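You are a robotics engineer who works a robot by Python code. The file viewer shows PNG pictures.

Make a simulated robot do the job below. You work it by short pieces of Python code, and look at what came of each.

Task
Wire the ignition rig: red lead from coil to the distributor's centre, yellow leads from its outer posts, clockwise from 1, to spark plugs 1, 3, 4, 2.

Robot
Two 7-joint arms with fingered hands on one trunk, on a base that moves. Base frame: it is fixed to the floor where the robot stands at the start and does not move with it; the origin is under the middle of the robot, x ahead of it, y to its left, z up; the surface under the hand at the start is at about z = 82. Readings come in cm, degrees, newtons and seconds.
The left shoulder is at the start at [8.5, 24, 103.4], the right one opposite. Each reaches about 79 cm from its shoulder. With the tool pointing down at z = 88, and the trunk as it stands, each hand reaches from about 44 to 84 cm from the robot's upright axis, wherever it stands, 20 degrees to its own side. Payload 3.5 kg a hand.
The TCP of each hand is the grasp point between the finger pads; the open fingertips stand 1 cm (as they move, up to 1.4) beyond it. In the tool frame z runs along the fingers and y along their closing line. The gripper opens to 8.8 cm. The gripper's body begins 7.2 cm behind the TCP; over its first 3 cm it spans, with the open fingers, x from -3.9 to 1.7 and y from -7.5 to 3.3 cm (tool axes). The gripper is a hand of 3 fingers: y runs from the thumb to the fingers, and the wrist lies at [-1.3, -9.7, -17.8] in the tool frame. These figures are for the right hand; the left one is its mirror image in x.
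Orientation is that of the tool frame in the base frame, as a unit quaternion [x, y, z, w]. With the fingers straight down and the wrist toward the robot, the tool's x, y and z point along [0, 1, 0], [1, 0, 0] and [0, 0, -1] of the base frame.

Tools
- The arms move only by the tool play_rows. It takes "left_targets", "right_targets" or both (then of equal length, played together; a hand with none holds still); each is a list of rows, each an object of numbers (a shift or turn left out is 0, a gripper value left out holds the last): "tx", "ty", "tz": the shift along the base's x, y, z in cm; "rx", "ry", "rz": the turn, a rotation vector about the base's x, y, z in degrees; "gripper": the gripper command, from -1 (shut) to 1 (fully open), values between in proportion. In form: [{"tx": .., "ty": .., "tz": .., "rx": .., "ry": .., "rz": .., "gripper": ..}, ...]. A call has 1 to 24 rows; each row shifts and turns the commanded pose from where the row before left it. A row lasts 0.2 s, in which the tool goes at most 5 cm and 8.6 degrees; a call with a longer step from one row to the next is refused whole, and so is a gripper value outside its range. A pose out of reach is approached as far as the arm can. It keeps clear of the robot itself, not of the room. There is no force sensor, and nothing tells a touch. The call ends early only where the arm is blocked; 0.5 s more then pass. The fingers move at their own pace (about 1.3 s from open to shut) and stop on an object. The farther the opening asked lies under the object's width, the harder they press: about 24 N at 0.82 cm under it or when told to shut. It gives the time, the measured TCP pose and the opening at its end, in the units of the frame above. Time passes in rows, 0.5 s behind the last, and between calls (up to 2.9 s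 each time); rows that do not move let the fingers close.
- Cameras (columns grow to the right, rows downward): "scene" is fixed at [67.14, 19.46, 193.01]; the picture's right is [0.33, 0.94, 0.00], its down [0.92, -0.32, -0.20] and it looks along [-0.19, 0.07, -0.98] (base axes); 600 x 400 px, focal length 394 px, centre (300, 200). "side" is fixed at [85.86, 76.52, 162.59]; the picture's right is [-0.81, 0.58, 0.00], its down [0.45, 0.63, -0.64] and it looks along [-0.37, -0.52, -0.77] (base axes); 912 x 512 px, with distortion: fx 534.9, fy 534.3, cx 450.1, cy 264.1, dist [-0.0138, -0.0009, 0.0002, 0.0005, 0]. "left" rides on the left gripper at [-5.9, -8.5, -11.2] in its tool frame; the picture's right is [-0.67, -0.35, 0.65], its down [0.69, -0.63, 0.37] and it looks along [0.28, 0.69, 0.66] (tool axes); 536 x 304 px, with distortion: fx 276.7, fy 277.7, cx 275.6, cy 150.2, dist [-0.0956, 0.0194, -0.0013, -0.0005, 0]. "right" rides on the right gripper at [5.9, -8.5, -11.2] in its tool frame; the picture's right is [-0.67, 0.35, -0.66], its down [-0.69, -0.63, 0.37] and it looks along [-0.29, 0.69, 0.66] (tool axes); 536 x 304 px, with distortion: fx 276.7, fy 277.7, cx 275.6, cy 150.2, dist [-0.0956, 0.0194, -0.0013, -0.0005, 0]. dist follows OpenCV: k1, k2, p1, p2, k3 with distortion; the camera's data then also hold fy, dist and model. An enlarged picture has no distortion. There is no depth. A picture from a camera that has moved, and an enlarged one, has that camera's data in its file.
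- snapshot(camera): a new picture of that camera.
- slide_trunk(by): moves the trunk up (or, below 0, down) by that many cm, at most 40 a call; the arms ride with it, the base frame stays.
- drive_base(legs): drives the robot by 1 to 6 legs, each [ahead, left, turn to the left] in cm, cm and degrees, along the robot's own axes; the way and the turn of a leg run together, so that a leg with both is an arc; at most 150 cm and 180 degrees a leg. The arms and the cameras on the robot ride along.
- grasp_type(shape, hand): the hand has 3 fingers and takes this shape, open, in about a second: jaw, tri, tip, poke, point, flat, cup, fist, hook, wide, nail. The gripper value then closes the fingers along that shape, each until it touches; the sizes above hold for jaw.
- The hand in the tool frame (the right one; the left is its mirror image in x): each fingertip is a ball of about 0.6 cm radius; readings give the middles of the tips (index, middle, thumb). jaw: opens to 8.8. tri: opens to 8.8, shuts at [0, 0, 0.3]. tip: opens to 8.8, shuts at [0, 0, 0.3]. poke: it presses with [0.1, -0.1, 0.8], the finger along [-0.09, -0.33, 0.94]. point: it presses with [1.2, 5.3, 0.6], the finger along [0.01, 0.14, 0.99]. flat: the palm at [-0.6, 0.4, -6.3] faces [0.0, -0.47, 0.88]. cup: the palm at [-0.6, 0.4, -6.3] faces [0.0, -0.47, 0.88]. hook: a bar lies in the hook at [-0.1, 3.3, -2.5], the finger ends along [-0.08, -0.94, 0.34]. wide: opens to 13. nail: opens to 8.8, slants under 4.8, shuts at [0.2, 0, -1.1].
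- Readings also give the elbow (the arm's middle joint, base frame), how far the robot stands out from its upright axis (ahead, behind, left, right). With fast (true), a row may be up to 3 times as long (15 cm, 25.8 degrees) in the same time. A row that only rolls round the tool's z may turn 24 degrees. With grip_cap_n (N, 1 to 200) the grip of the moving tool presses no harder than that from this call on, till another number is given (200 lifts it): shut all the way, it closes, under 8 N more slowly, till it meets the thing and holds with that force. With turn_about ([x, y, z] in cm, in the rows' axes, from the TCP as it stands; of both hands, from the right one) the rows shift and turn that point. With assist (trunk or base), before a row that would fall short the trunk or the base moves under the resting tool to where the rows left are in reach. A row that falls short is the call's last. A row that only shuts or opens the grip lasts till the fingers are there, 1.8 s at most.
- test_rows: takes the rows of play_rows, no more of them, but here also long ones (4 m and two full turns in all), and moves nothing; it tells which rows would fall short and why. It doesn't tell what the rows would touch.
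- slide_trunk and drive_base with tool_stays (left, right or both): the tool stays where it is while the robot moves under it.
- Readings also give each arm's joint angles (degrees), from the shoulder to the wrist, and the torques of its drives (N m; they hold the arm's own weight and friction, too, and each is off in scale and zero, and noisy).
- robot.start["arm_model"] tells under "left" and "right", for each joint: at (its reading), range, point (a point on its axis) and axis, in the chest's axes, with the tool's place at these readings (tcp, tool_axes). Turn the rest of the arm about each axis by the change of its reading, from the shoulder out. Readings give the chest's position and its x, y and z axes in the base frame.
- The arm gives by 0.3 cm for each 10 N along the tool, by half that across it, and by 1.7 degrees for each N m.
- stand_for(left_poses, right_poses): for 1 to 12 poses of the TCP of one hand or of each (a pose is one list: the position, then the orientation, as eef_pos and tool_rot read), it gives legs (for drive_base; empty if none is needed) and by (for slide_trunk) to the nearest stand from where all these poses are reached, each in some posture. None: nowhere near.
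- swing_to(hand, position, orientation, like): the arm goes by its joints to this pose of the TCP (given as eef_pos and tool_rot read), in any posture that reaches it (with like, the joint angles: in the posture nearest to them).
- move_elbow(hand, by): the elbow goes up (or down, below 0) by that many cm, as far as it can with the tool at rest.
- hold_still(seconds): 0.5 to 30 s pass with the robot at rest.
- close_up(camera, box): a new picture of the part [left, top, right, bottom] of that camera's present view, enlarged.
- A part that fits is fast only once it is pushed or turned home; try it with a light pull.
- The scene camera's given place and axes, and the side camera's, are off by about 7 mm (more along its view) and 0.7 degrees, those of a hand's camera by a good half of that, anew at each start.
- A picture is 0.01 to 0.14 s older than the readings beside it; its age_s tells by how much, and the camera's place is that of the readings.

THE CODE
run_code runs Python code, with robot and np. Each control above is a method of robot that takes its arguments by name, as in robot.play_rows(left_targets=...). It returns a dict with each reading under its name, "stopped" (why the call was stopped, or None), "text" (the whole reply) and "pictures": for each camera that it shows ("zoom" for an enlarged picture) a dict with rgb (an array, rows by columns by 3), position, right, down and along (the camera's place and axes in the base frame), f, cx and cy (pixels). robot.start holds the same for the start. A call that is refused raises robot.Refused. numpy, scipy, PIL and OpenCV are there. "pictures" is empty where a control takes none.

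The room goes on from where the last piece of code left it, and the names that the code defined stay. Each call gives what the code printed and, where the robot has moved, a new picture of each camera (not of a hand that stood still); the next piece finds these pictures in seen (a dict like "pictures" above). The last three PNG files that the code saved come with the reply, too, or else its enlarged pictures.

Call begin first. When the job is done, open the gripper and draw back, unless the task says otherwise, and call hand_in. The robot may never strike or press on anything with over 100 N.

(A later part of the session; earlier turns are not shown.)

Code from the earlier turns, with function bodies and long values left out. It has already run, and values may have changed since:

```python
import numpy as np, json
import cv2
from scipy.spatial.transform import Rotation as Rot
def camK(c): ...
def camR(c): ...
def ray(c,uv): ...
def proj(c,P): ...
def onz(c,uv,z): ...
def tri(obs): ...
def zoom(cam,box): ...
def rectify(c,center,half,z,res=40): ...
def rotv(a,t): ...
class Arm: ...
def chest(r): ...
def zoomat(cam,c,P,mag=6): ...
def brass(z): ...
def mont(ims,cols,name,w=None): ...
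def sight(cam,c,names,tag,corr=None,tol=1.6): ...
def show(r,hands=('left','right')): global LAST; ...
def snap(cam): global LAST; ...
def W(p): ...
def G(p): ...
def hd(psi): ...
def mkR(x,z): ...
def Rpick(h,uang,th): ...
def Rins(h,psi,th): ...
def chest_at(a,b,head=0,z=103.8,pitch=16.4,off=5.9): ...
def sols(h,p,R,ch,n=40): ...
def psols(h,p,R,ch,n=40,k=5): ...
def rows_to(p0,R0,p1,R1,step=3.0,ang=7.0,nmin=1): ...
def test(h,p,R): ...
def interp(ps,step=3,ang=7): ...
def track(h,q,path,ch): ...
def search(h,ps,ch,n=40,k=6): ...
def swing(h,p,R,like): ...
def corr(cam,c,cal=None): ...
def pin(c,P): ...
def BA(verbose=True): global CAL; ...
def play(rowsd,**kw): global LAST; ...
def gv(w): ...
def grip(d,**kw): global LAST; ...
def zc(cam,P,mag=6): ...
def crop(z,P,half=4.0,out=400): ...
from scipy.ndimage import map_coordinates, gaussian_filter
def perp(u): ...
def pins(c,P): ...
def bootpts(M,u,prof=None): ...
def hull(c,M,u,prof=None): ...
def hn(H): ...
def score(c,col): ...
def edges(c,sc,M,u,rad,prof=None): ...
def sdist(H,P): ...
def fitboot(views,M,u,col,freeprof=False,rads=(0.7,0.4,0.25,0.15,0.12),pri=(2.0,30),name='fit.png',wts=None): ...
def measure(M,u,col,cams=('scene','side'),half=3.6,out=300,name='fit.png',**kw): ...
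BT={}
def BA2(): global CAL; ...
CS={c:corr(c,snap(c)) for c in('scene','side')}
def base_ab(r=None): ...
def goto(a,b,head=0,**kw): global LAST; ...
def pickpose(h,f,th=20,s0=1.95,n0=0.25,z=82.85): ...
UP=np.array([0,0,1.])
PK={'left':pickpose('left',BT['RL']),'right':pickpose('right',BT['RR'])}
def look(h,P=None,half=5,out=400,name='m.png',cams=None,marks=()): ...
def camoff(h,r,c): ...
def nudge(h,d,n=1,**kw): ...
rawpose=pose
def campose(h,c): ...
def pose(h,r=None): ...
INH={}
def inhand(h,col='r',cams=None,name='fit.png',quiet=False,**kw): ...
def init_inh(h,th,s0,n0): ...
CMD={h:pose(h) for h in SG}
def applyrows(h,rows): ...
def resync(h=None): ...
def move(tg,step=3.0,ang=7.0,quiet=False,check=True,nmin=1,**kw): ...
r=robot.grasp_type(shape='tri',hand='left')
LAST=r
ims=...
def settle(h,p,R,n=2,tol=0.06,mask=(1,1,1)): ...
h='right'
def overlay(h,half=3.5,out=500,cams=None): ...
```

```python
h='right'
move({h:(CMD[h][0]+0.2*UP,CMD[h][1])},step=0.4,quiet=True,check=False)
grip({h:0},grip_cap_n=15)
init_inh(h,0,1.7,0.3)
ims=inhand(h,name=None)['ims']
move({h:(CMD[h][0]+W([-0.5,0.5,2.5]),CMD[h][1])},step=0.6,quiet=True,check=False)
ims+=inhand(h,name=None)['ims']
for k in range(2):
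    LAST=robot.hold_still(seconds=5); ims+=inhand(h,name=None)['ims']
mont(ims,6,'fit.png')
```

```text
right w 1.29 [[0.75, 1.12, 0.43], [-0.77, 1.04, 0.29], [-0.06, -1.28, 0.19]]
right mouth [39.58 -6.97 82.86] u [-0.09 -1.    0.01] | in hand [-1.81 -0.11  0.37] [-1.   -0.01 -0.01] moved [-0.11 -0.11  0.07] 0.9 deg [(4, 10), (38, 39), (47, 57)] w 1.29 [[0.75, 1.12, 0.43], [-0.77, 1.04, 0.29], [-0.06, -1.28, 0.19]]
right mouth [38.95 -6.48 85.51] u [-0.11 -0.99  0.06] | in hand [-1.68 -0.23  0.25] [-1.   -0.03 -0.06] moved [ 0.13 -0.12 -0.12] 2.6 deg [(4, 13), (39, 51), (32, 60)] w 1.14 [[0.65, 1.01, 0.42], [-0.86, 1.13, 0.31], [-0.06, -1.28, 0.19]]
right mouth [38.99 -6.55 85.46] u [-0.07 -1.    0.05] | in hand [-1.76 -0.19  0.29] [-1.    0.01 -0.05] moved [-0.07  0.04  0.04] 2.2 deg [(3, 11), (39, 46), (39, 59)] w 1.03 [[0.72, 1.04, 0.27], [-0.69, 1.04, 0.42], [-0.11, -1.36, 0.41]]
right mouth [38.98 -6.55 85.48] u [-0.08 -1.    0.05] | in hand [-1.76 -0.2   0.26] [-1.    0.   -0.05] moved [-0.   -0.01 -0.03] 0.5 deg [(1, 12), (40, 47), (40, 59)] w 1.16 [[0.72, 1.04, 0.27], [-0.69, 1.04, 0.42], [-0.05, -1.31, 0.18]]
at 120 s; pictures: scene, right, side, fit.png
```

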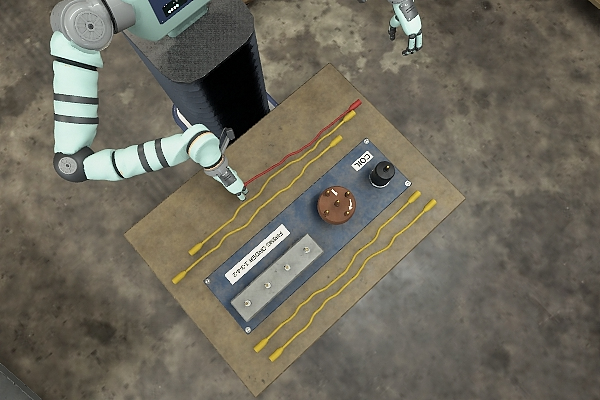

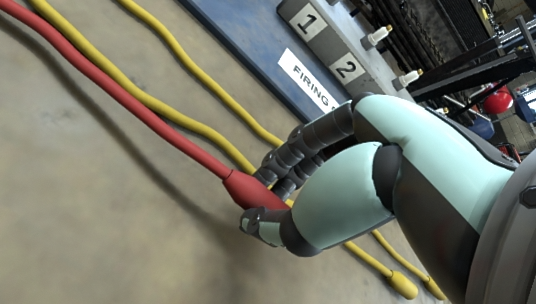

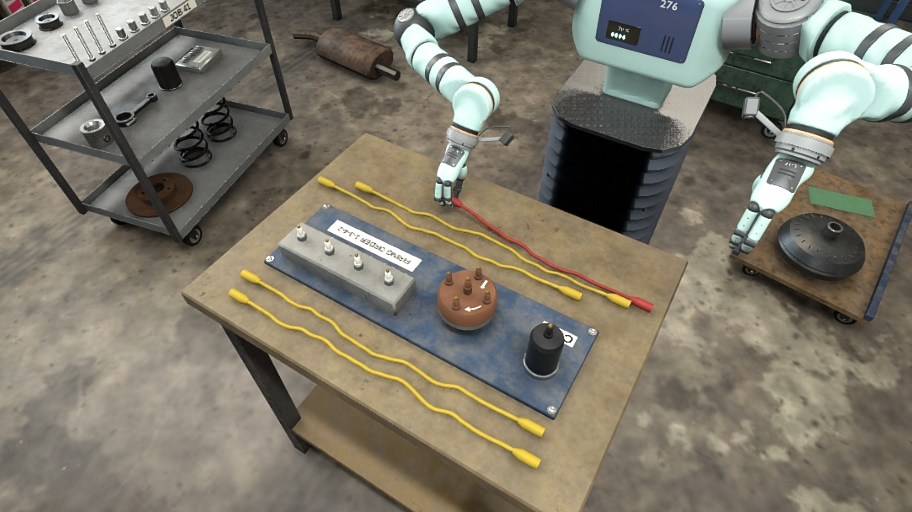

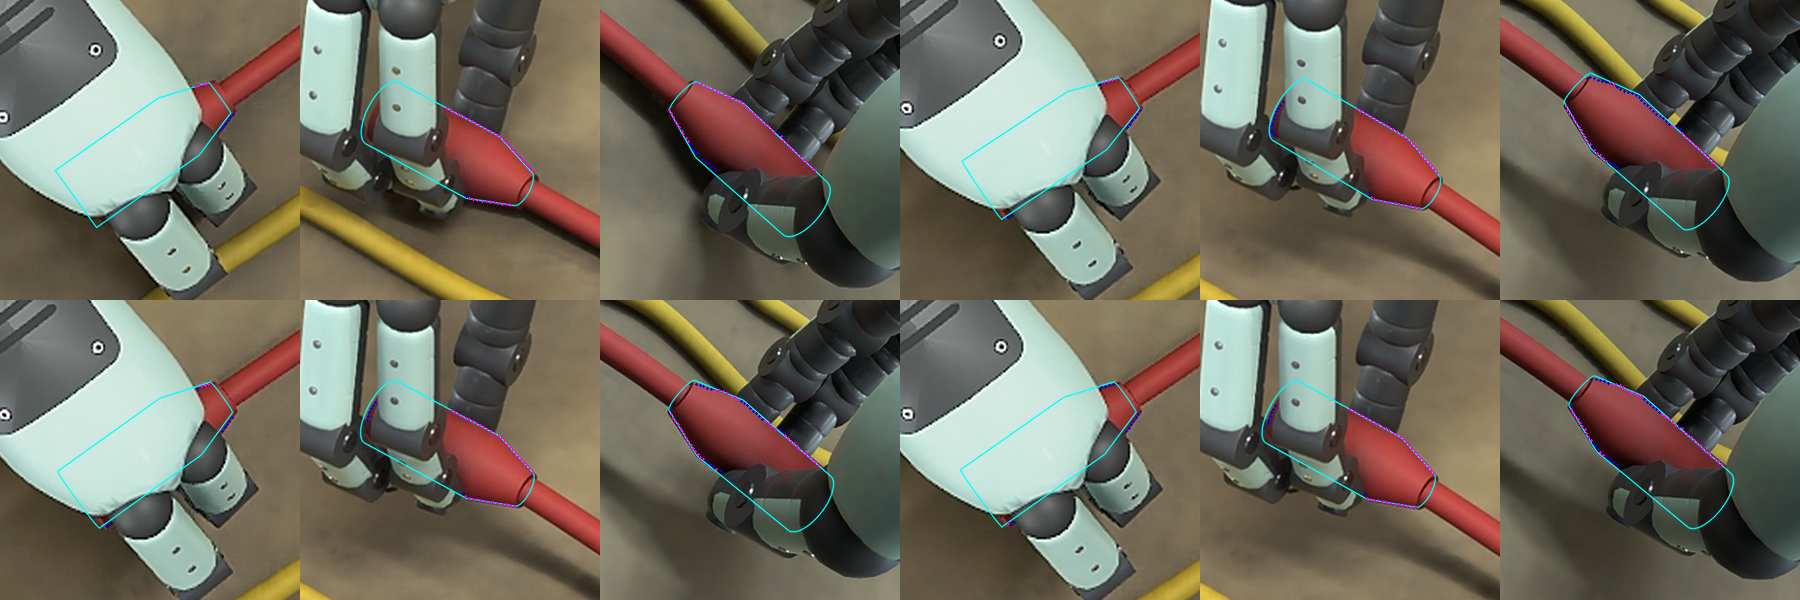

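```python
h='right'
p0,R0=CMD[h]; p1,R1=W([38,2,95]),Rins(h,55,0)
w=Rot.from_matrix(R1@R0.T).as_rotvec(); ims=[]
for k in (1,2,3,4):
    t=k/4; move({h:(p0+(p1-p0)*t,Rot.from_rotvec(w*t).as_matrix()@R0)},step=1,ang=4,quiet=True)
    m0,u0=INH[h]; f=inhand(h,name=None); ims+=f['ims']
    if LAST[h+'_gripper_width']<0.8 or np.degrees(np.arccos(u0@INH[h][1]))>10: break
mont(ims,6,'fit.png')
```

```text
right mouth [38.74 -4.72 87.23] u [-0.15 -0.95 -0.26] | in hand [-1.83 -0.08  0.21] [-0.99  0.03 -0.11] moved [-0.07  0.11 -0.05] 3.8 deg [(48, 49), (42, 44), (53, 59)] w 1.18 [[0.72, 1.04, 0.27], [-0.69, 1.04, 0.42], [-0.05, -1.31, 0.18]]
right mouth [38.25 -2.45 89.  ] u [-0.2  -0.79 -0.58] | in hand [-1.81 -0.2  -0.06] [-0.99  0.02 -0.16] moved [ 0.02 -0.12 -0.27] 2.9 deg [(59, 61), (0, 40), (51, 57)] w 1.18 [[0.72, 1.04, 0.27], [-0.69, 1.04, 0.42], [-0.05, -1.31, 0.18]]
right mouth [37.61 -1.31 92.65] u [-0.36 -0.92 -0.14] | in hand [-0.75  0.14 -1.64] [-0.51  0.1  -0.85] moved [ 1.06  0.35 -1.58] 49.9 deg [(22, 59), (51, 58), (46, 50)] w 1.18 [[0.72, 1.04, 0.27], [-0.67, 1.03, 0.2], [-0.09, -1.29, 0.28]]
at 126 s; pictures: scene, right, side, fit.png
```

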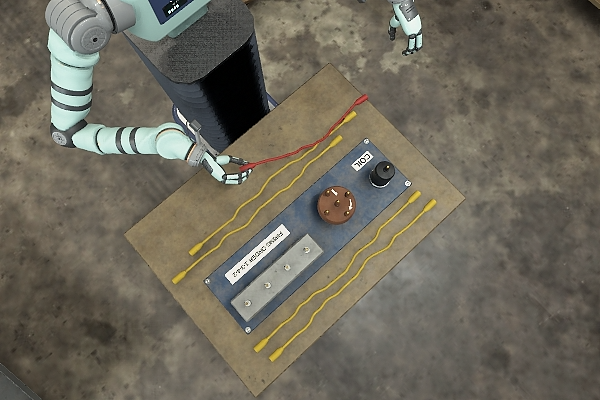

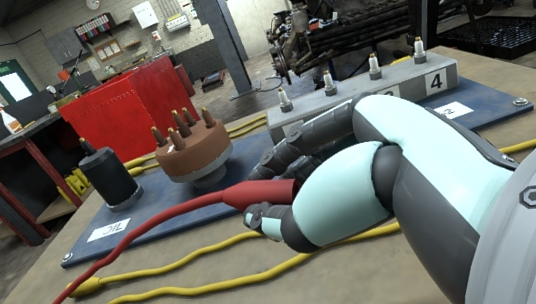

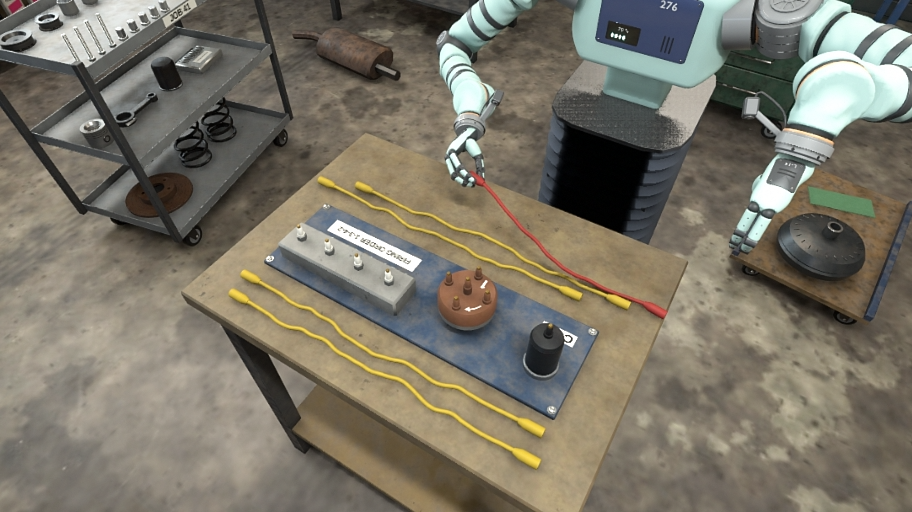

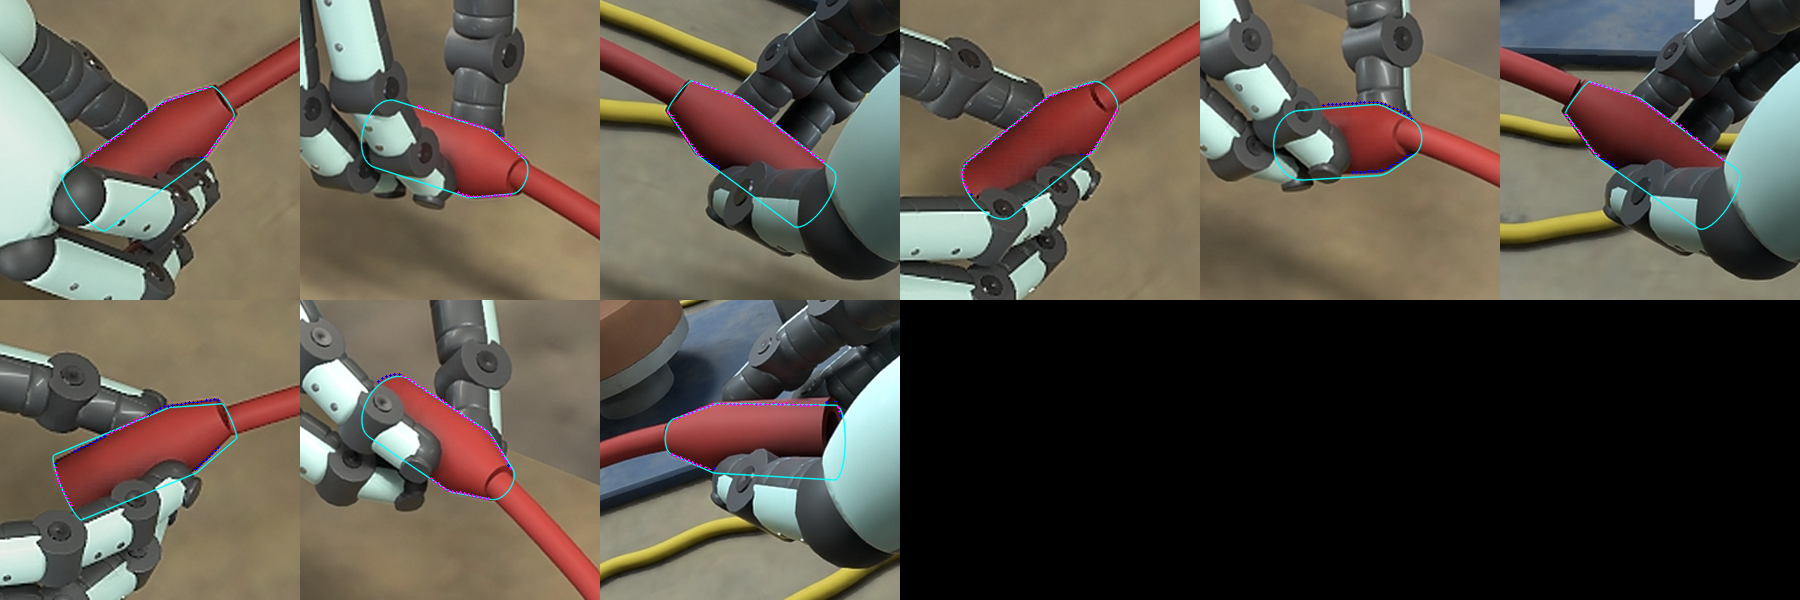

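```python
h='right'; ims=[]
p0,R0=CMD[h]; p1,R1=W([36,-8,88]),Rpick(h,-95,0)
w=Rot.from_matrix(R1@R0.T).as_rotvec()
for k in (1,2,3):
    t=k/3; move({h:(p0+(p1-p0)*t,Rot.from_rotvec(w*t).as_matrix()@R0)},step=1,ang=4,quiet=True)
    f=inhand(h,name=None,rads=(1.0,0.7,0.4,0.25,0.15,0.12)); ims+=f['ims']
mont(ims,6,'fit.png')
```

```text
right mouth [37.21 -3.92 92.16] u [-0.3  -0.89  0.36] | in hand [-0.4   0.1  -1.82] [-0.41  0.05 -0.91] moved [ 0.35 -0.04 -0.18] 7.2 deg [(60, 68), (62, 66), (39, 41)] w 0.69 [[0.7, 1.13, 0.37], [-0.79, 0.73, 0.22], [0.13, -0.91, 0.18]]
right mouth [36.49 -6.51 90.76] u [-0.14 -0.81  0.57] | in hand [-0.84 -0.02 -1.7 ] [-0.54  0.07 -0.84] moved [-0.44 -0.12  0.13] 8.9 deg [(17, 44), (53, 58), (42, 44)] w 0.73 [[0.71, 1.03, 0.4], [-0.83, 0.7, 0.28], [0.04, -1.22, 0.29]]
right mouth [36.   -9.07 89.54] u [ 0.07 -0.69  0.72] | in hand [-1.04  0.14 -1.4 ] [-0.68  0.13 -0.73] moved [-0.19  0.16  0.29] 10.5 deg [(7, 7), (43, 44), (49, 52)] w 0.73 [[0.95, 0.94, 0.45], [-0.84, 0.87, 0.28], [-0.01, -1.13, 0.31]]
at 131 s; pictures: scene, right, side, fit.png
```

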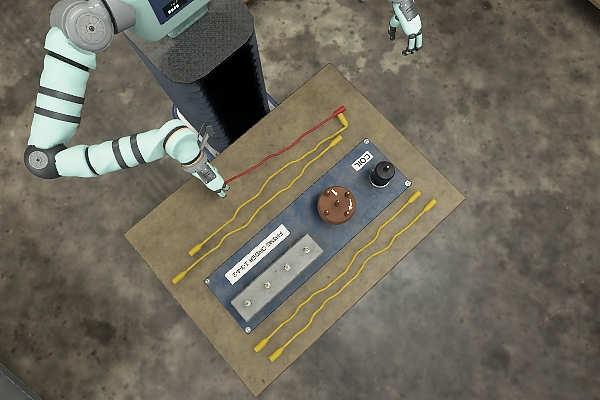

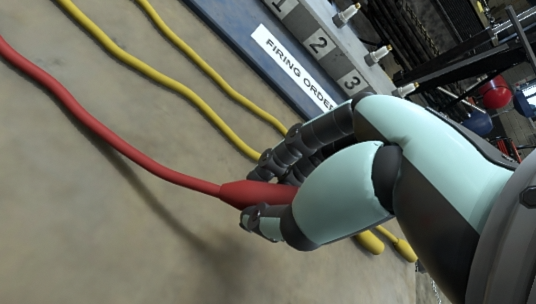

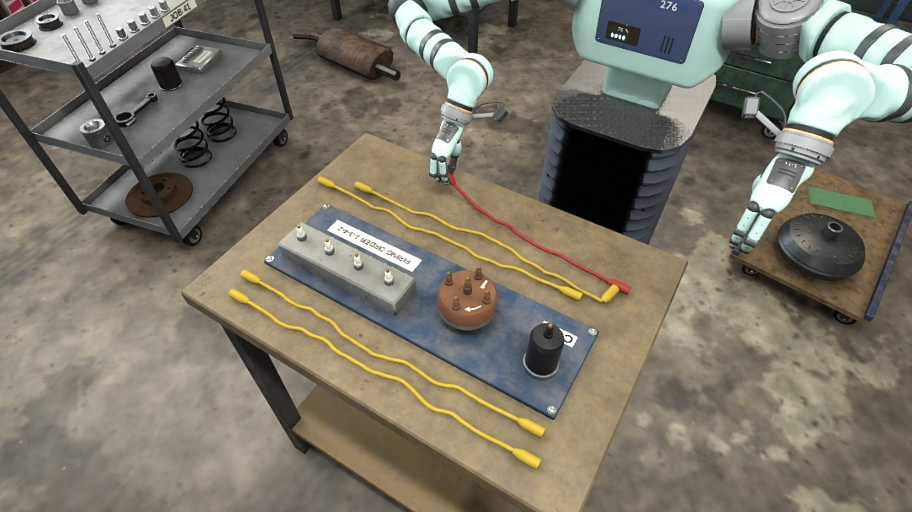

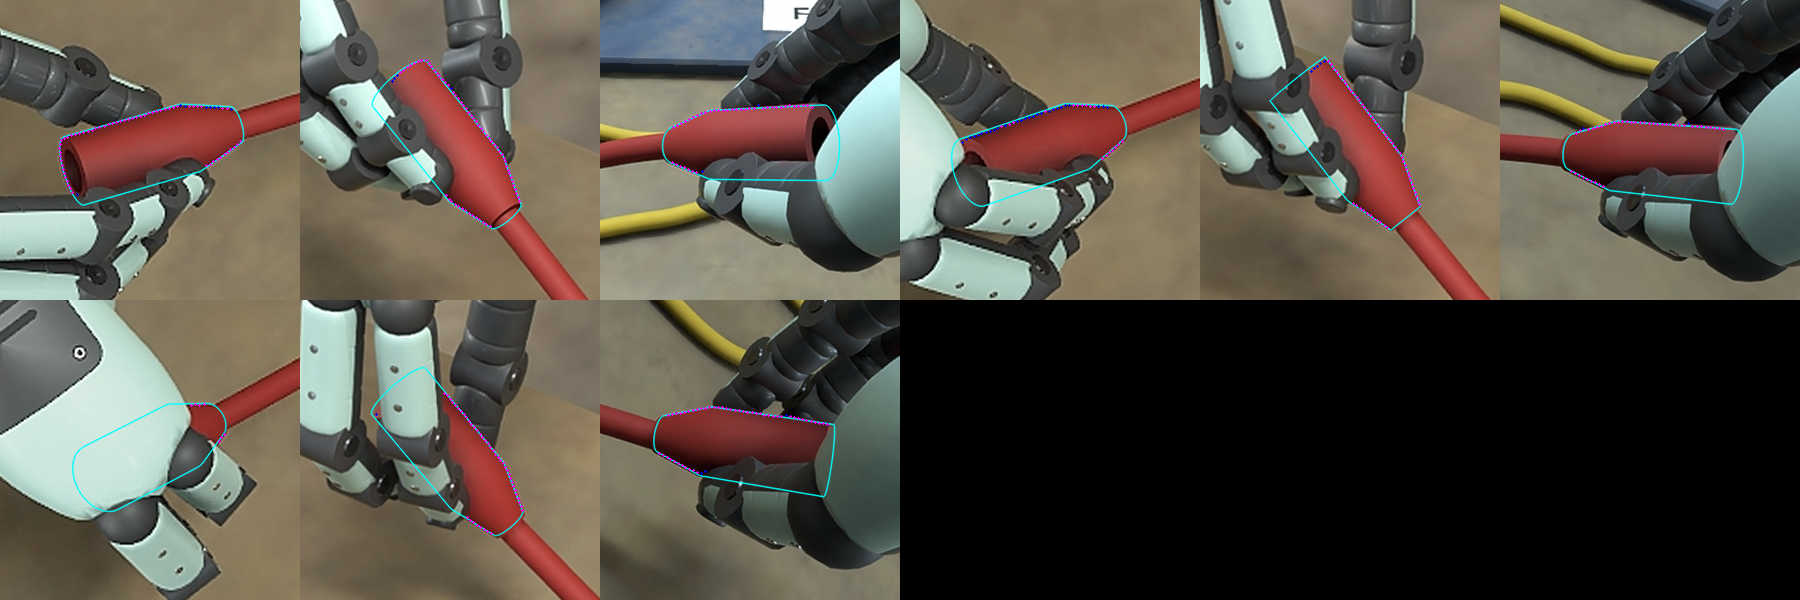

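```python
h='right'
move({h:(W([35,-7.5,86.5]),Rpick(h,-95,-15))},step=1,ang=4,quiet=True)
move({h:(W([35,-7.5,84.4]),Rpick(h,-95,-20))},step=0.6,ang=4,quiet=True)
grip({h:3.2})
move({h:(W([35,-7.5,92]),Rpick(h,-95,0))},step=2,ang=4,quiet=True)
P=W([42,31,83])
ims=[crop(zc(c,P,4),P,9,600)['rgb'] for c in('scene','side')]
P=W([35,-6,83])
ims+=[crop(zc(c,P,4),P,9,600)['rgb'] for c in('side',)]
mont(ims,3,'m.png')
```

```text
right w 2.91 [[0.71, 2.14, 0.4], [-0.84, 2.22, 0.43], [0.01, -2.35, 0.32]]
at 138 s; pictures: scene, right, side, m.png
```

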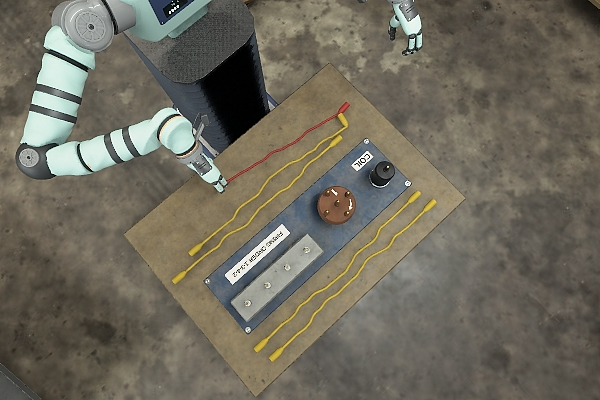

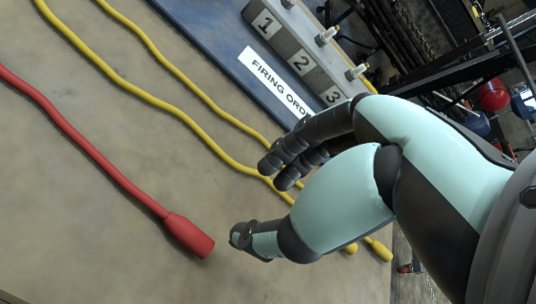

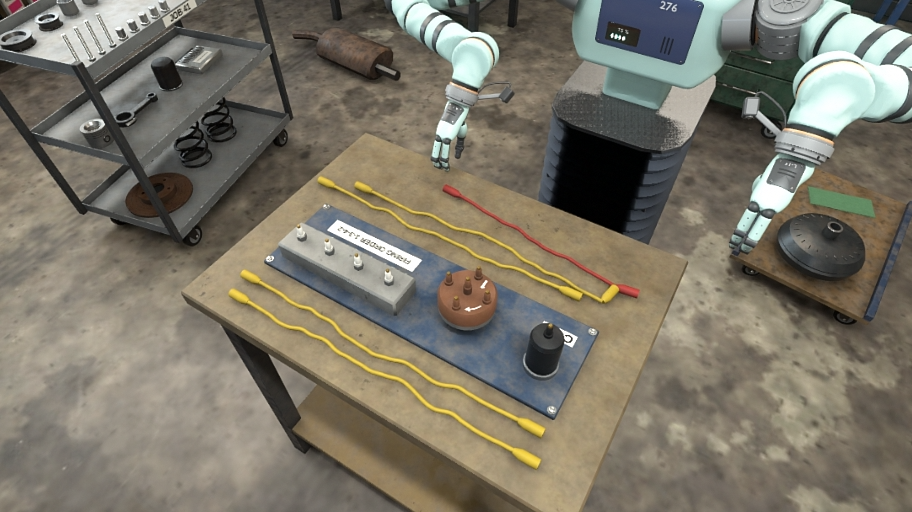

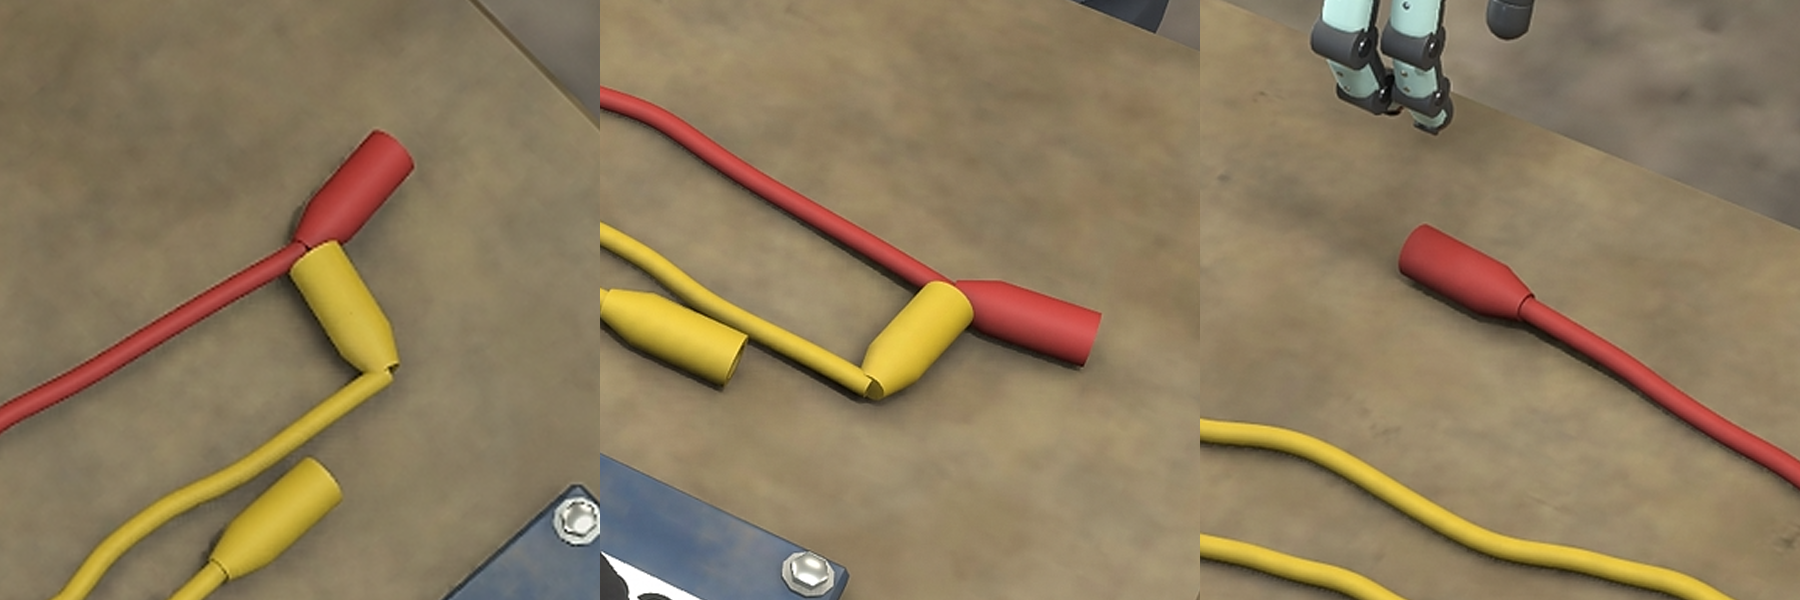

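```python
h='right'
f=measure(onz(CS['scene'],(214,189),82.85),hd(-95),'r',cams=('scene','side','right'),rads=(1.5,1.0,0.7,0.4,0.25,0.15,0.12),half=5,name=None); BT['RR']=f
print(G(f['M']),G(f['u']),f['st']); ims=f['ims']
def approach(h,f,th=0,s0=1.7,open_=2.8,ztouch=83.2,yawflip=False):
    p,R=pickpose(h,f,th=th,s0=s0,n0=0); p[2]=ztouch
    grip({h:open_})
    move({h:(p+5*UP,R)},quiet=True)
    move({h:(p+1.5*UP,R)},step=1.5,quiet=True)
    e=settle(h,p+1.5*UP,R)
    move({h:(CMD[h][0]-1.6*UP,CMD[h][1])},step=0.4,quiet=True,check=False)
    print(h,'down, err',G(pose(h)[0]-p)); init_inh(h,th,s0,0.33)
mont(ims,3,'fit.png')
assert min(s[0] for s in f['st'][1:])>40
approach(h,f)
for cap in(6,10,15,20,24):
    grip({h:0},grip_cap_n=cap); LAST=robot.hold_still(seconds=1); print(cap); ims+=inhand(h,name=None)['ims'][1:]
mont(ims,7,'fit.png')
```

```text
[34.22 -9.43 82.75] [-0.12 -0.99 -0.02] [(19, 23), (59, 97), (55, 105)]
right w 2.62 [[0.73, 2.05, 0.39], [-0.79, 1.99, 0.42], [-0.05, -2.05, 0.29]]
right down, err [-0.19  0.1  -0.16]
right w 1.07 [[0.71, 1.22, 0.27], [-0.87, 1.15, 0.41], [-0.1, -1.44, 0.31]]
6
right mouth [33.83 -9.53 82.75] u [-0.1  -1.   -0.01] | in hand [-1.93 -0.18  0.29] [-1.    0.02  0.01] moved [-0.23 -0.18 -0.04] 1.4 deg [(0, 14), (39, 40), (39, 53)] w 1.02 [[0.62, 1.06, 0.39], [-0.67, 1.07, 0.29], [-0.1, -1.44, 0.31]]
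right w 1.02 [[0.62, 1.06, 0.39], [-0.76, 1.08, 0.31], [0.05, -1.38, 0.35]]
10
right mouth [33.77 -9.53 82.85] u [-0.12 -0.99 -0.  ] | in hand [-1.94 -0.23  0.16] [-1. -0. -0.] moved [-0.01 -0.05 -0.12] 1.5 deg [(0, 14), (39, 44), (40, 54)] w 1.03 [[0.71, 0.88, 0.36], [-0.74, 0.98, 0.26], [-0.1, -1.43, 0.32]]
right w 0.99 [[0.76, 0.96, 0.36], [-0.74, 0.98, 0.26], [0.02, -1.39, 0.27]]
15
right mouth [33.86 -9.53 82.85] u [-0.09 -1.   -0.02] | in hand [-1.91 -0.16  0.17] [-1.    0.04  0.01] moved [0.03 0.07 0.  ] 2.3 deg [(0, 14), (37, 38), (37, 52)] w 0.93 [[0.82, 0.88, 0.22], [-0.64, 0.99, 0.33], [0.02, -1.39, 0.27]]
right w 0.87 [[0.63, 0.83, 0.28], [-0.81, 1.01, 0.28], [0.02, -1.25, 0.25]]
20
right mouth [33.72 -9.59 82.91] u [-0.17 -0.99  0.  ] | in hand [-1.99 -0.27  0.08] [-1.   -0.05 -0.  ] moved [-0.08 -0.11 -0.09] 4.8 deg [(1, 14), (40, 41), (43, 51)] w 0.96 [[0.5, 0.95, 0.29], [-0.81, 1.01, 0.28], [0.02, -1.25, 0.25]]
right w 0.86 [[0.76, 0.91, 0.32], [-0.7, 1.04, 0.39], [-0.1, -1.34, 0.22]]
24
right mouth [33.95 -9.52 82.9 ] u [-0.06 -1.   -0.02] | in hand [-1.9  -0.06  0.08] [-1.    0.06  0.01] moved [ 0.09  0.2  -0.  ] 6.2 deg [(0, 14), (36, 38), (38, 53)] w 0.78 [[0.67, 0.92, 0.28], [-0.51, 1.03, 0.3], [-0.1, -1.34, 0.22]]
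at 151 s; pictures: scene, right, side
```

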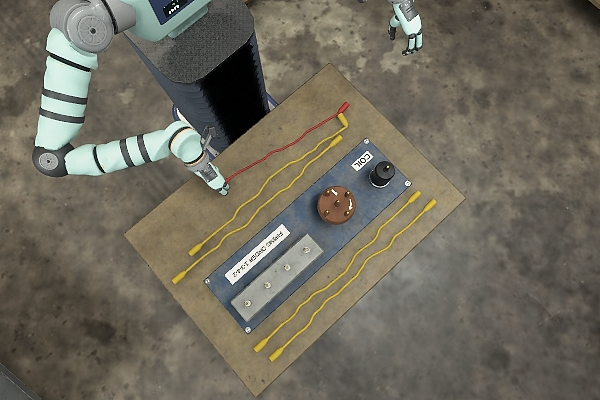

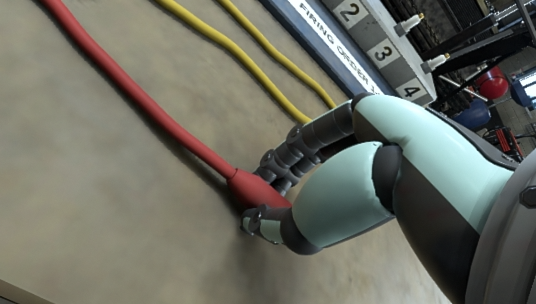

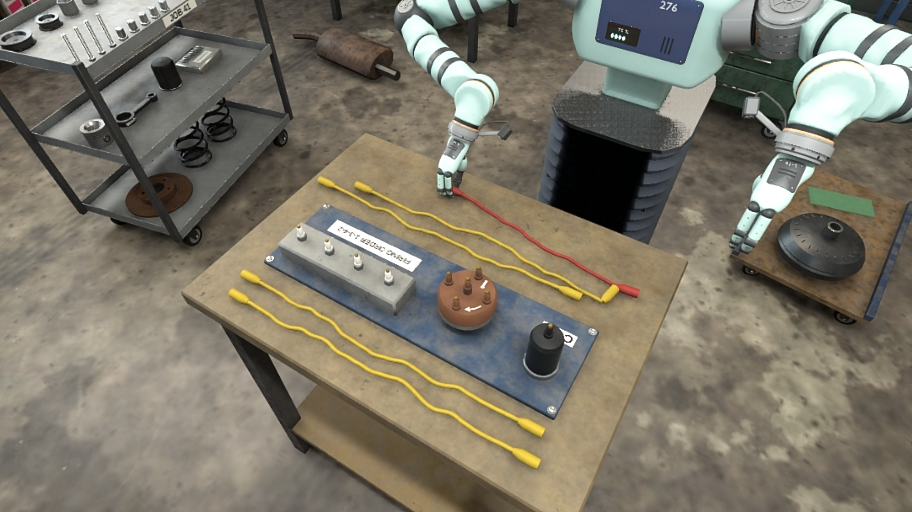

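```python
h='right'
move({h:(CMD[h][0]+W([0,0,2.0]),CMD[h][1])},step=0.6,quiet=True,check=False)
def quickfit(h,col):
    # boot outline in the hand camera only: angle and offset in the picture
    p,R=pose(h); m,u=INH[h]; f=measure(p+R@m,R@u,col,cams=(h,),name=None,pri=(0.3,10),rads=(0.4,0.2,0.12))
    z=f['views'][0]; a=pin(z,f['M']-1*f['u'])[0]; b=pin(z,f['M']-4*f['u'])[0]
    return np.degrees(np.arctan2(*(b-a)[::-1])),(a+b)/2*7.2/300
inhand(h,name=None)
for cap in(24,15,10,6):
    grip({h:0},grip_cap_n=cap); A=[]
    for k in range(6):
        LAST=robot.hold_still(seconds=0.53); a,c=quickfit(h,'r'); A.append([a,*c,LAST[h+'_gripper_width']])
    A=np.array(A); print(cap,A[:,0].round(1),'sd',A.std(0),'mean',A.mean(0))
f=inhand(h)
```

```text
right mouth [34.33 -8.96 87.86] u [-0.12 -0.95  0.28] | in hand [-1.26  0.24 -3.02] [-0.96 -0.   -0.29] moved [ 0.63  0.31 -3.09] 17.7 deg [(1, 23), (44, 46), (32, 47)] w 0.32 [[0.83, 0.54, 0.16], [-0.92, -0.19, -0.18], [0.11, 0.4, -0.29]]
right w 0.17 [[0.7, 0.49, 0.3], [-0.82, -0.13, -0.13], [0.12, 0.21, -0.15]]
24 [-147.8 -148.5 -148.3 -148.3 -147.8 -148.1] sd [0.28 0.02 0.01 0.  ] mean [-148.13    2.96    3.21    0.05]
right w 0.0 [[0.72, 0.5, 0.39], [-0.78, -0.13, -0.04], [0.08, 0.15, -0.03]]
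15 [-149.4 -150.5 -150.3 -150.4 -150.1 -150.2] sd [0.35 0.01 0.02 0.  ] mean [-150.16    2.88    3.32    0.  ]
right w 0.0 [[0.83, 0.46, 0.42], [-0.81, -0.1, 0.17], [0.14, 0.07, 0.02]]
10 [-149.8 -150.1 -150.2 -150.1 -150.2 -150.2] sd [0.12 0.02 0.01 0.  ] mean [-150.11    2.84    3.34    0.  ]
right w 0.0 [[0.8, 0.51, 0.44], [-0.79, -0.02, 0.12], [0.23, -0.04, 0.16]]
6 [-150.1 -150.9 -150.9 -151.1 -151.  -151.1] sd [0.35 0.01 0.01 0.  ] mean [-150.87    2.83    3.37    0.  ]
right mouth [34.13 -8.87 87.86] u [-0.07 -0.96  0.29] | in hand [-1.19  0.02 -3.02] [-0.96  0.05 -0.29] moved [ 0.07 -0.22 -0.  ] 2.9 deg [(4, 26), (48, 50), (35, 47)] w 0.0 [[0.8, 0.51, 0.44], [-0.78, -0.04, 0.22], [0.2, -0.03, 0.1]]
at 167 s; pictures: scene, right, side, fit.png
```

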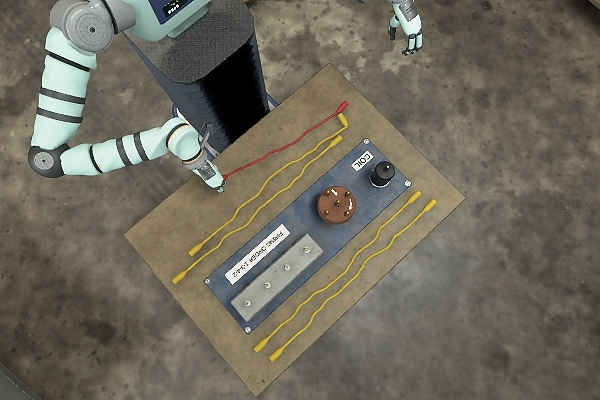

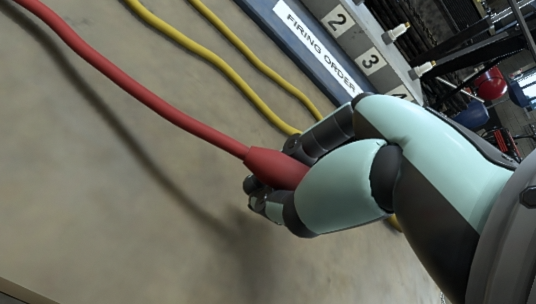

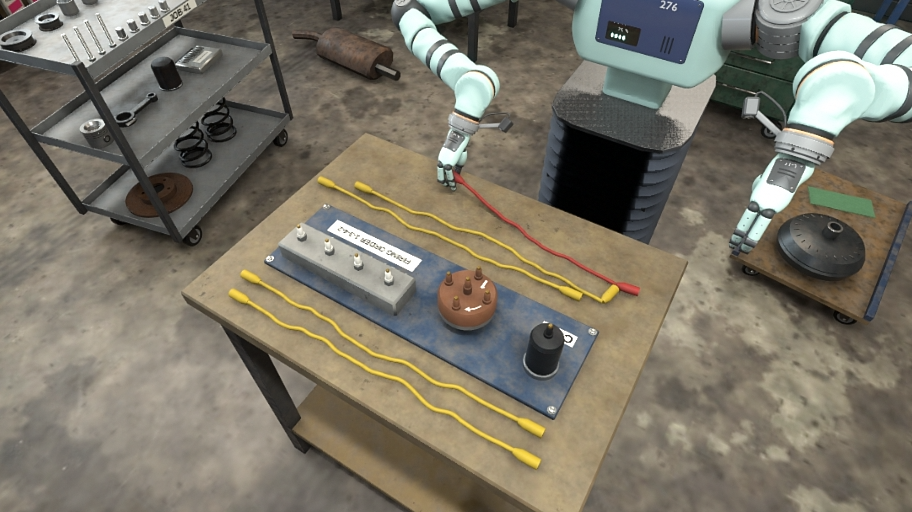

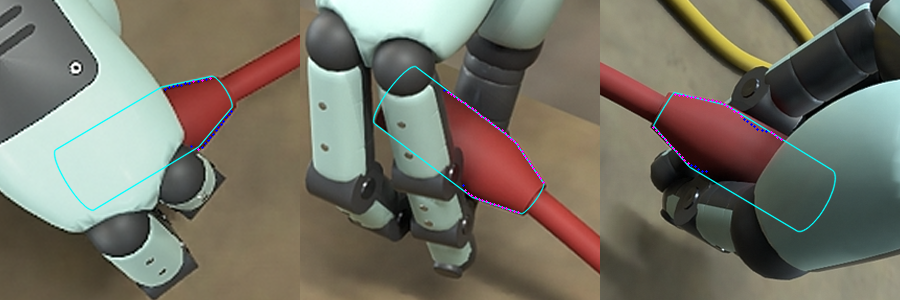

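```python
h='right'
move({h:(CMD[h][0]+W([0,0,-1.8]),CMD[h][1])},step=0.6,quiet=True,check=False)
grip({h:3.2})
move({h:(CMD[h][0]+W([0,0,6]),CMD[h][1])},step=2,quiet=True,check=False)
f=measure(W([34,-9.3,82.85]),hd(-95),'r',cams=('scene','side','right'),rads=(1.5,1.0,0.7,0.4,0.25,0.15,0.12),half=5,name=None); BT['RR']=f
print(G(f['M']),G(f['u']),f['st']); ims=f['ims']
assert min(s[0] for s in f['st'][1:])>40
approach(h,f,s0=1.6,ztouch=83.33)
grip({h:0},grip_cap_n=7)
inhand(h,name=None)
move({h:(CMD[h][0]+W([0,0,2.5]),CMD[h][1])},step=0.6,quiet=True,check=False)
ims+=inhand(h,name=None)['ims']
A=[]
for k in range(6):
    LAST=robot.hold_still(seconds=0.53); a,c=quickfit(h,'r'); A.append([a,*c,LAST[h+'_gripper_width']])
A=np.array(A); print(A[:,0].round(1),'sd',A.std(0),'mean',A.mean(0))
mont(ims,6,'fit.png')
```

```text
right w 3.3 [[0.62, 2.25, 0.29], [-0.79, 2.19, 0.3], [0.04, -2.35, 0.22]]
[34.   -9.24 82.72] [-0.14 -0.99 -0.04] [(24, 28), (60, 97), (37, 80)]
Traceback (most recent call last):
  File "code38", line 8, in <module>
    assert min(s[0] for s in f['st'][1:])>40
           ^^^^^^^^^^^^^^^^^^^^^^^^^^^^^^^^^
AssertionError
at 170 s; pictures: scene, right, side, 686_zoom.png, 687_zoom.png, 689_zoom.png
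```

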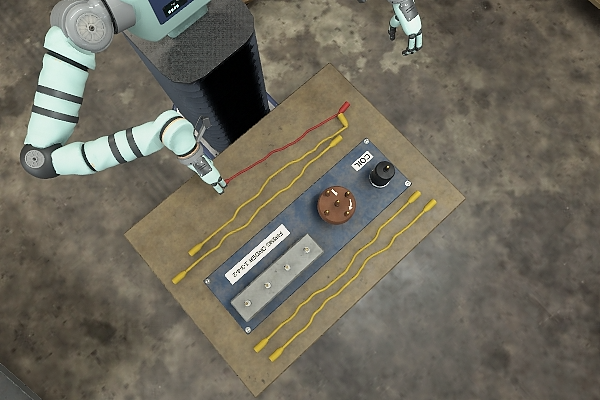

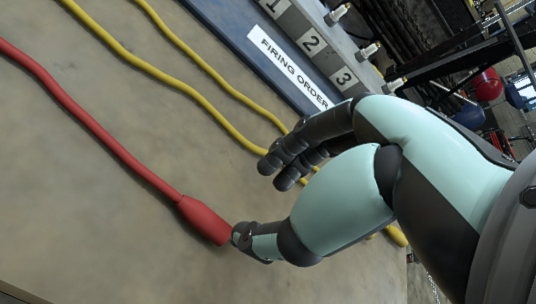

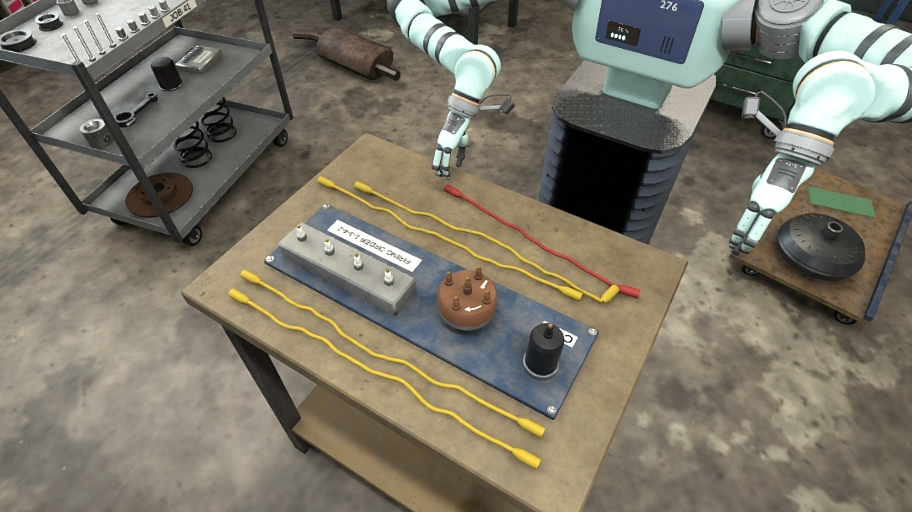

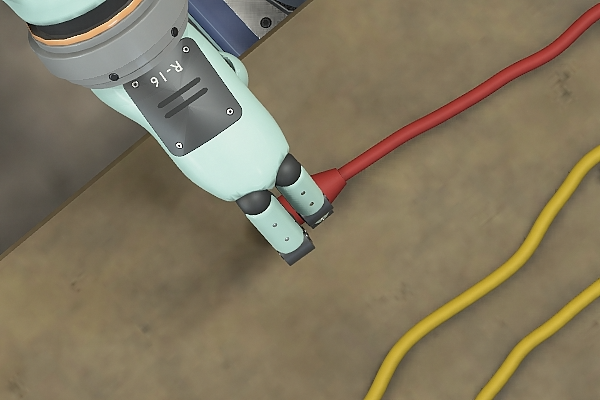

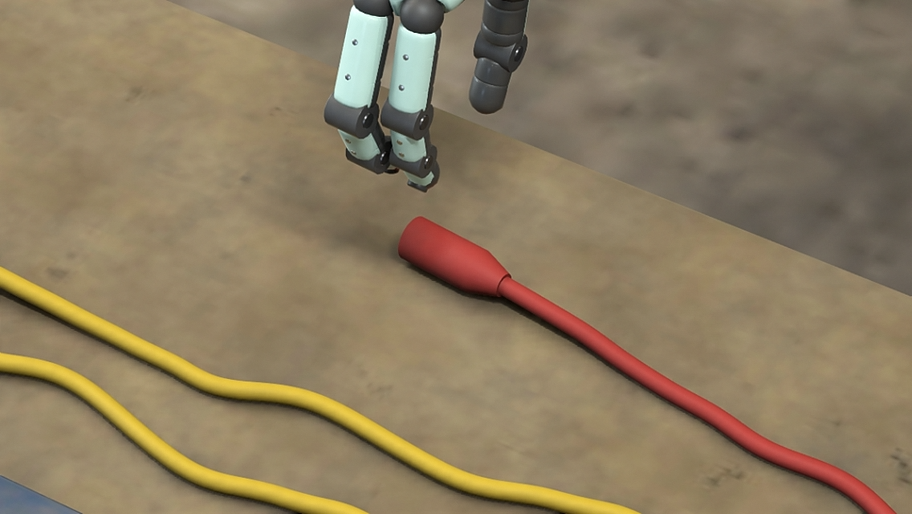

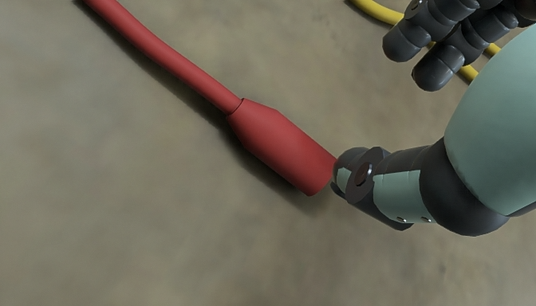

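```python
def score(c,col):
    f=c['rgb'].astype(float)+1; R,Gc,B=f[...,0],f[...,1],f[...,2]
    if col=='y': x=(np.minimum(R,Gc*1.25)-B)/(R+6); x=(x-0.55)/0.15
    else: x=(R-np.maximum(Gc,B)*1.0)/(R+5)-1.2*np.abs(Gc-B)/(R+5); x=(x-0.31)/0.15
    return gaussian_filter(np.clip(x,-1,1),0.8)
h='right'
f=measure(W([34,-9.3,82.85]),hd(-95),'r',cams=('scene','side','right'),half=4,name=None); BT['RR']=f
print(G(f['M']),G(f['u']),f['st']); ims=f['ims']
approach(h,f,s0=1.6,ztouch=83.33)
grip({h:0},grip_cap_n=7)
inhand(h,name=None)
move({h:(CMD[h][0]+W([0,0,2.5]),CMD[h][1])},step=0.6,quiet=True,check=False)
ims+=inhand(h,name=None)['ims']
A=[]
for k in range(6):
    LAST=robot.hold_still(seconds=0.53); a,c=quickfit(h,'r'); A.append([a,*c,LAST[h+'_gripper_width']])
A=np.array(A); print(A[:,0].round(1),'sd',A.std(0),'mean',A.mean(0))
mont(ims,6,'fit.png')
```

```text
[34.   -9.41 82.78] [-0.11 -0.99  0.01] [(10, 27), (67, 91), (101, 105)]
right w 2.69 [[0.68, 1.88, 0.3], [-0.7, 2.02, 0.33], [0.03, -1.88, 0.11]]
right down, err [-0.02  0.19 -0.13]
right w 1.25 [[0.71, 1.22, 0.3], [-0.68, 1.17, 0.27], [0.05, -1.3, 0.15]]
right mouth [33.78 -9.22 82.9 ] u [-0.14 -0.99  0.02] | in hand [-1.6 -0.2  0.3] [-1.   -0.03 -0.02] moved [ 0.   -0.2  -0.03] 2.1 deg [(22, 22), (44, 45), (61, 62)] w 1.25 [[0.71, 1.22, 0.3], [-0.68, 1.17, 0.27], [0.05, -1.3, 0.15]]
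right mouth [33.93 -9.32 85.36] u [-0.15 -0.99  0.04] | in hand [-1.54 -0.24  0.24] [-1.   -0.04 -0.04] moved [ 0.06 -0.04 -0.05] 1.7 deg [(22, 22), (43, 44), (59, 62)] w 1.26 [[0.71, 1.22, 0.3], [-0.68, 1.17, 0.27], [0.11, -1.29, 0.14]]
[-137.8 -137.7 -137.6 -137.6 -137.8 -137.6] sd [0.07 0.01 0.01 0.  ] mean [-137.67    3.21    3.22    1.26]
at 181 s; pictures: scene, right, side, fit.png
```

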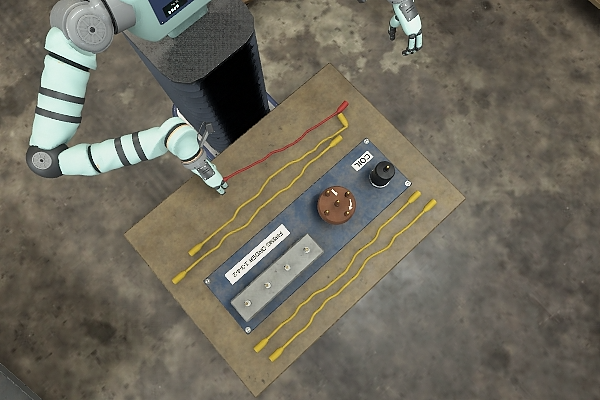

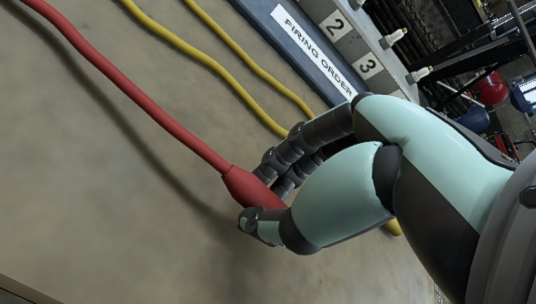

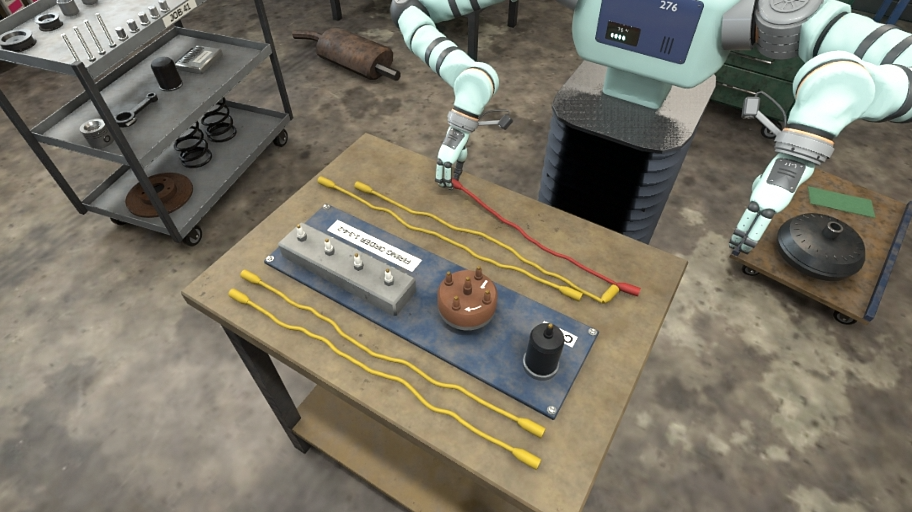

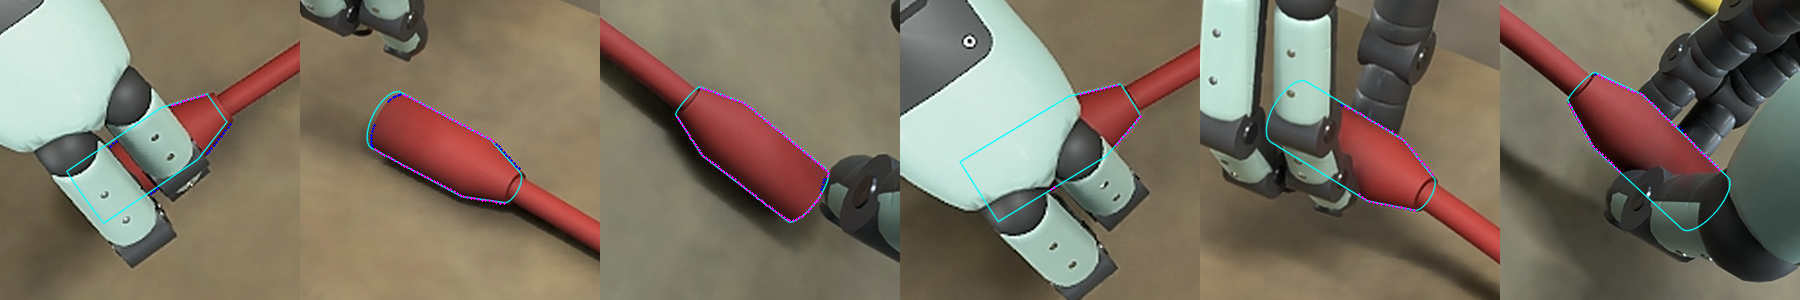

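```python
h='right'
pS,RS=CMD[h]; ims=[]; uS=INH[h][1].copy()
for k in range(1,10):
    R=Rot.from_rotvec(RS[:,1]*np.radians(10*k)).as_matrix()@RS
    move({h:(pS+W([0,0.5*k,0.8*k]),R)},step=1,ang=3,quiet=True)
    f=inhand(h,name=None)
    if LAST[h+'_gripper_width']<0.8 or np.degrees(np.arccos(uS@INH[h][1]))>9: break
mont(f['ims'],3,'fit.png')
```

```text
right mouth [33.87 -8.76 86.02] u [-0.14 -0.99 -0.09] | in hand [-1.59 -0.21  0.17] [-1.   -0.03 -0.08] moved [-0.05  0.03 -0.07] 2.1 deg [(2, 45), (47, 47), (60, 62)] w 1.26 [[0.71, 1.22, 0.3], [-0.68, 1.17, 0.27], [0.11, -1.29, 0.14]]
right mouth [33.98 -8.12 86.73] u [-0.14 -0.97 -0.22] | in hand [-1.59 -0.12  0.22] [-0.99 -0.03 -0.12] moved [-0.    0.09  0.05] 2.7 deg [(51, 57), (49, 49), (61, 64)] w 1.26 [[0.71, 1.22, 0.3], [-0.68, 1.17, 0.27], [0.11, -1.29, 0.14]]
right mouth [34.01 -7.52 87.15] u [-0.12 -0.94 -0.32] | in hand [-1.6  -0.08  0.05] [-0.98 -0.02 -0.19] moved [-0.01  0.04 -0.18] 4.0 deg [(51, 79), (49, 50), (48, 62)] w 1.26 [[0.71, 1.22, 0.3], [-0.66, 1.12, 0.27], [0.11, -1.29, 0.14]]
right mouth [33.99 -7.1  88.63] u [-0.11 -0.99  0.01] | in hand [-1.2  -0.1  -0.87] [-0.76 -0.01 -0.65] moved [ 0.4  -0.02 -0.92] 29.5 deg [(79, 87), (59, 60), (35, 57)] w 1.2 [[0.71, 1.15, 0.44], [-0.66, 1.12, 0.27], [0.05, -1.36, 0.16]]
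at 186 s; pictures: scene, right, side, fit.png
```

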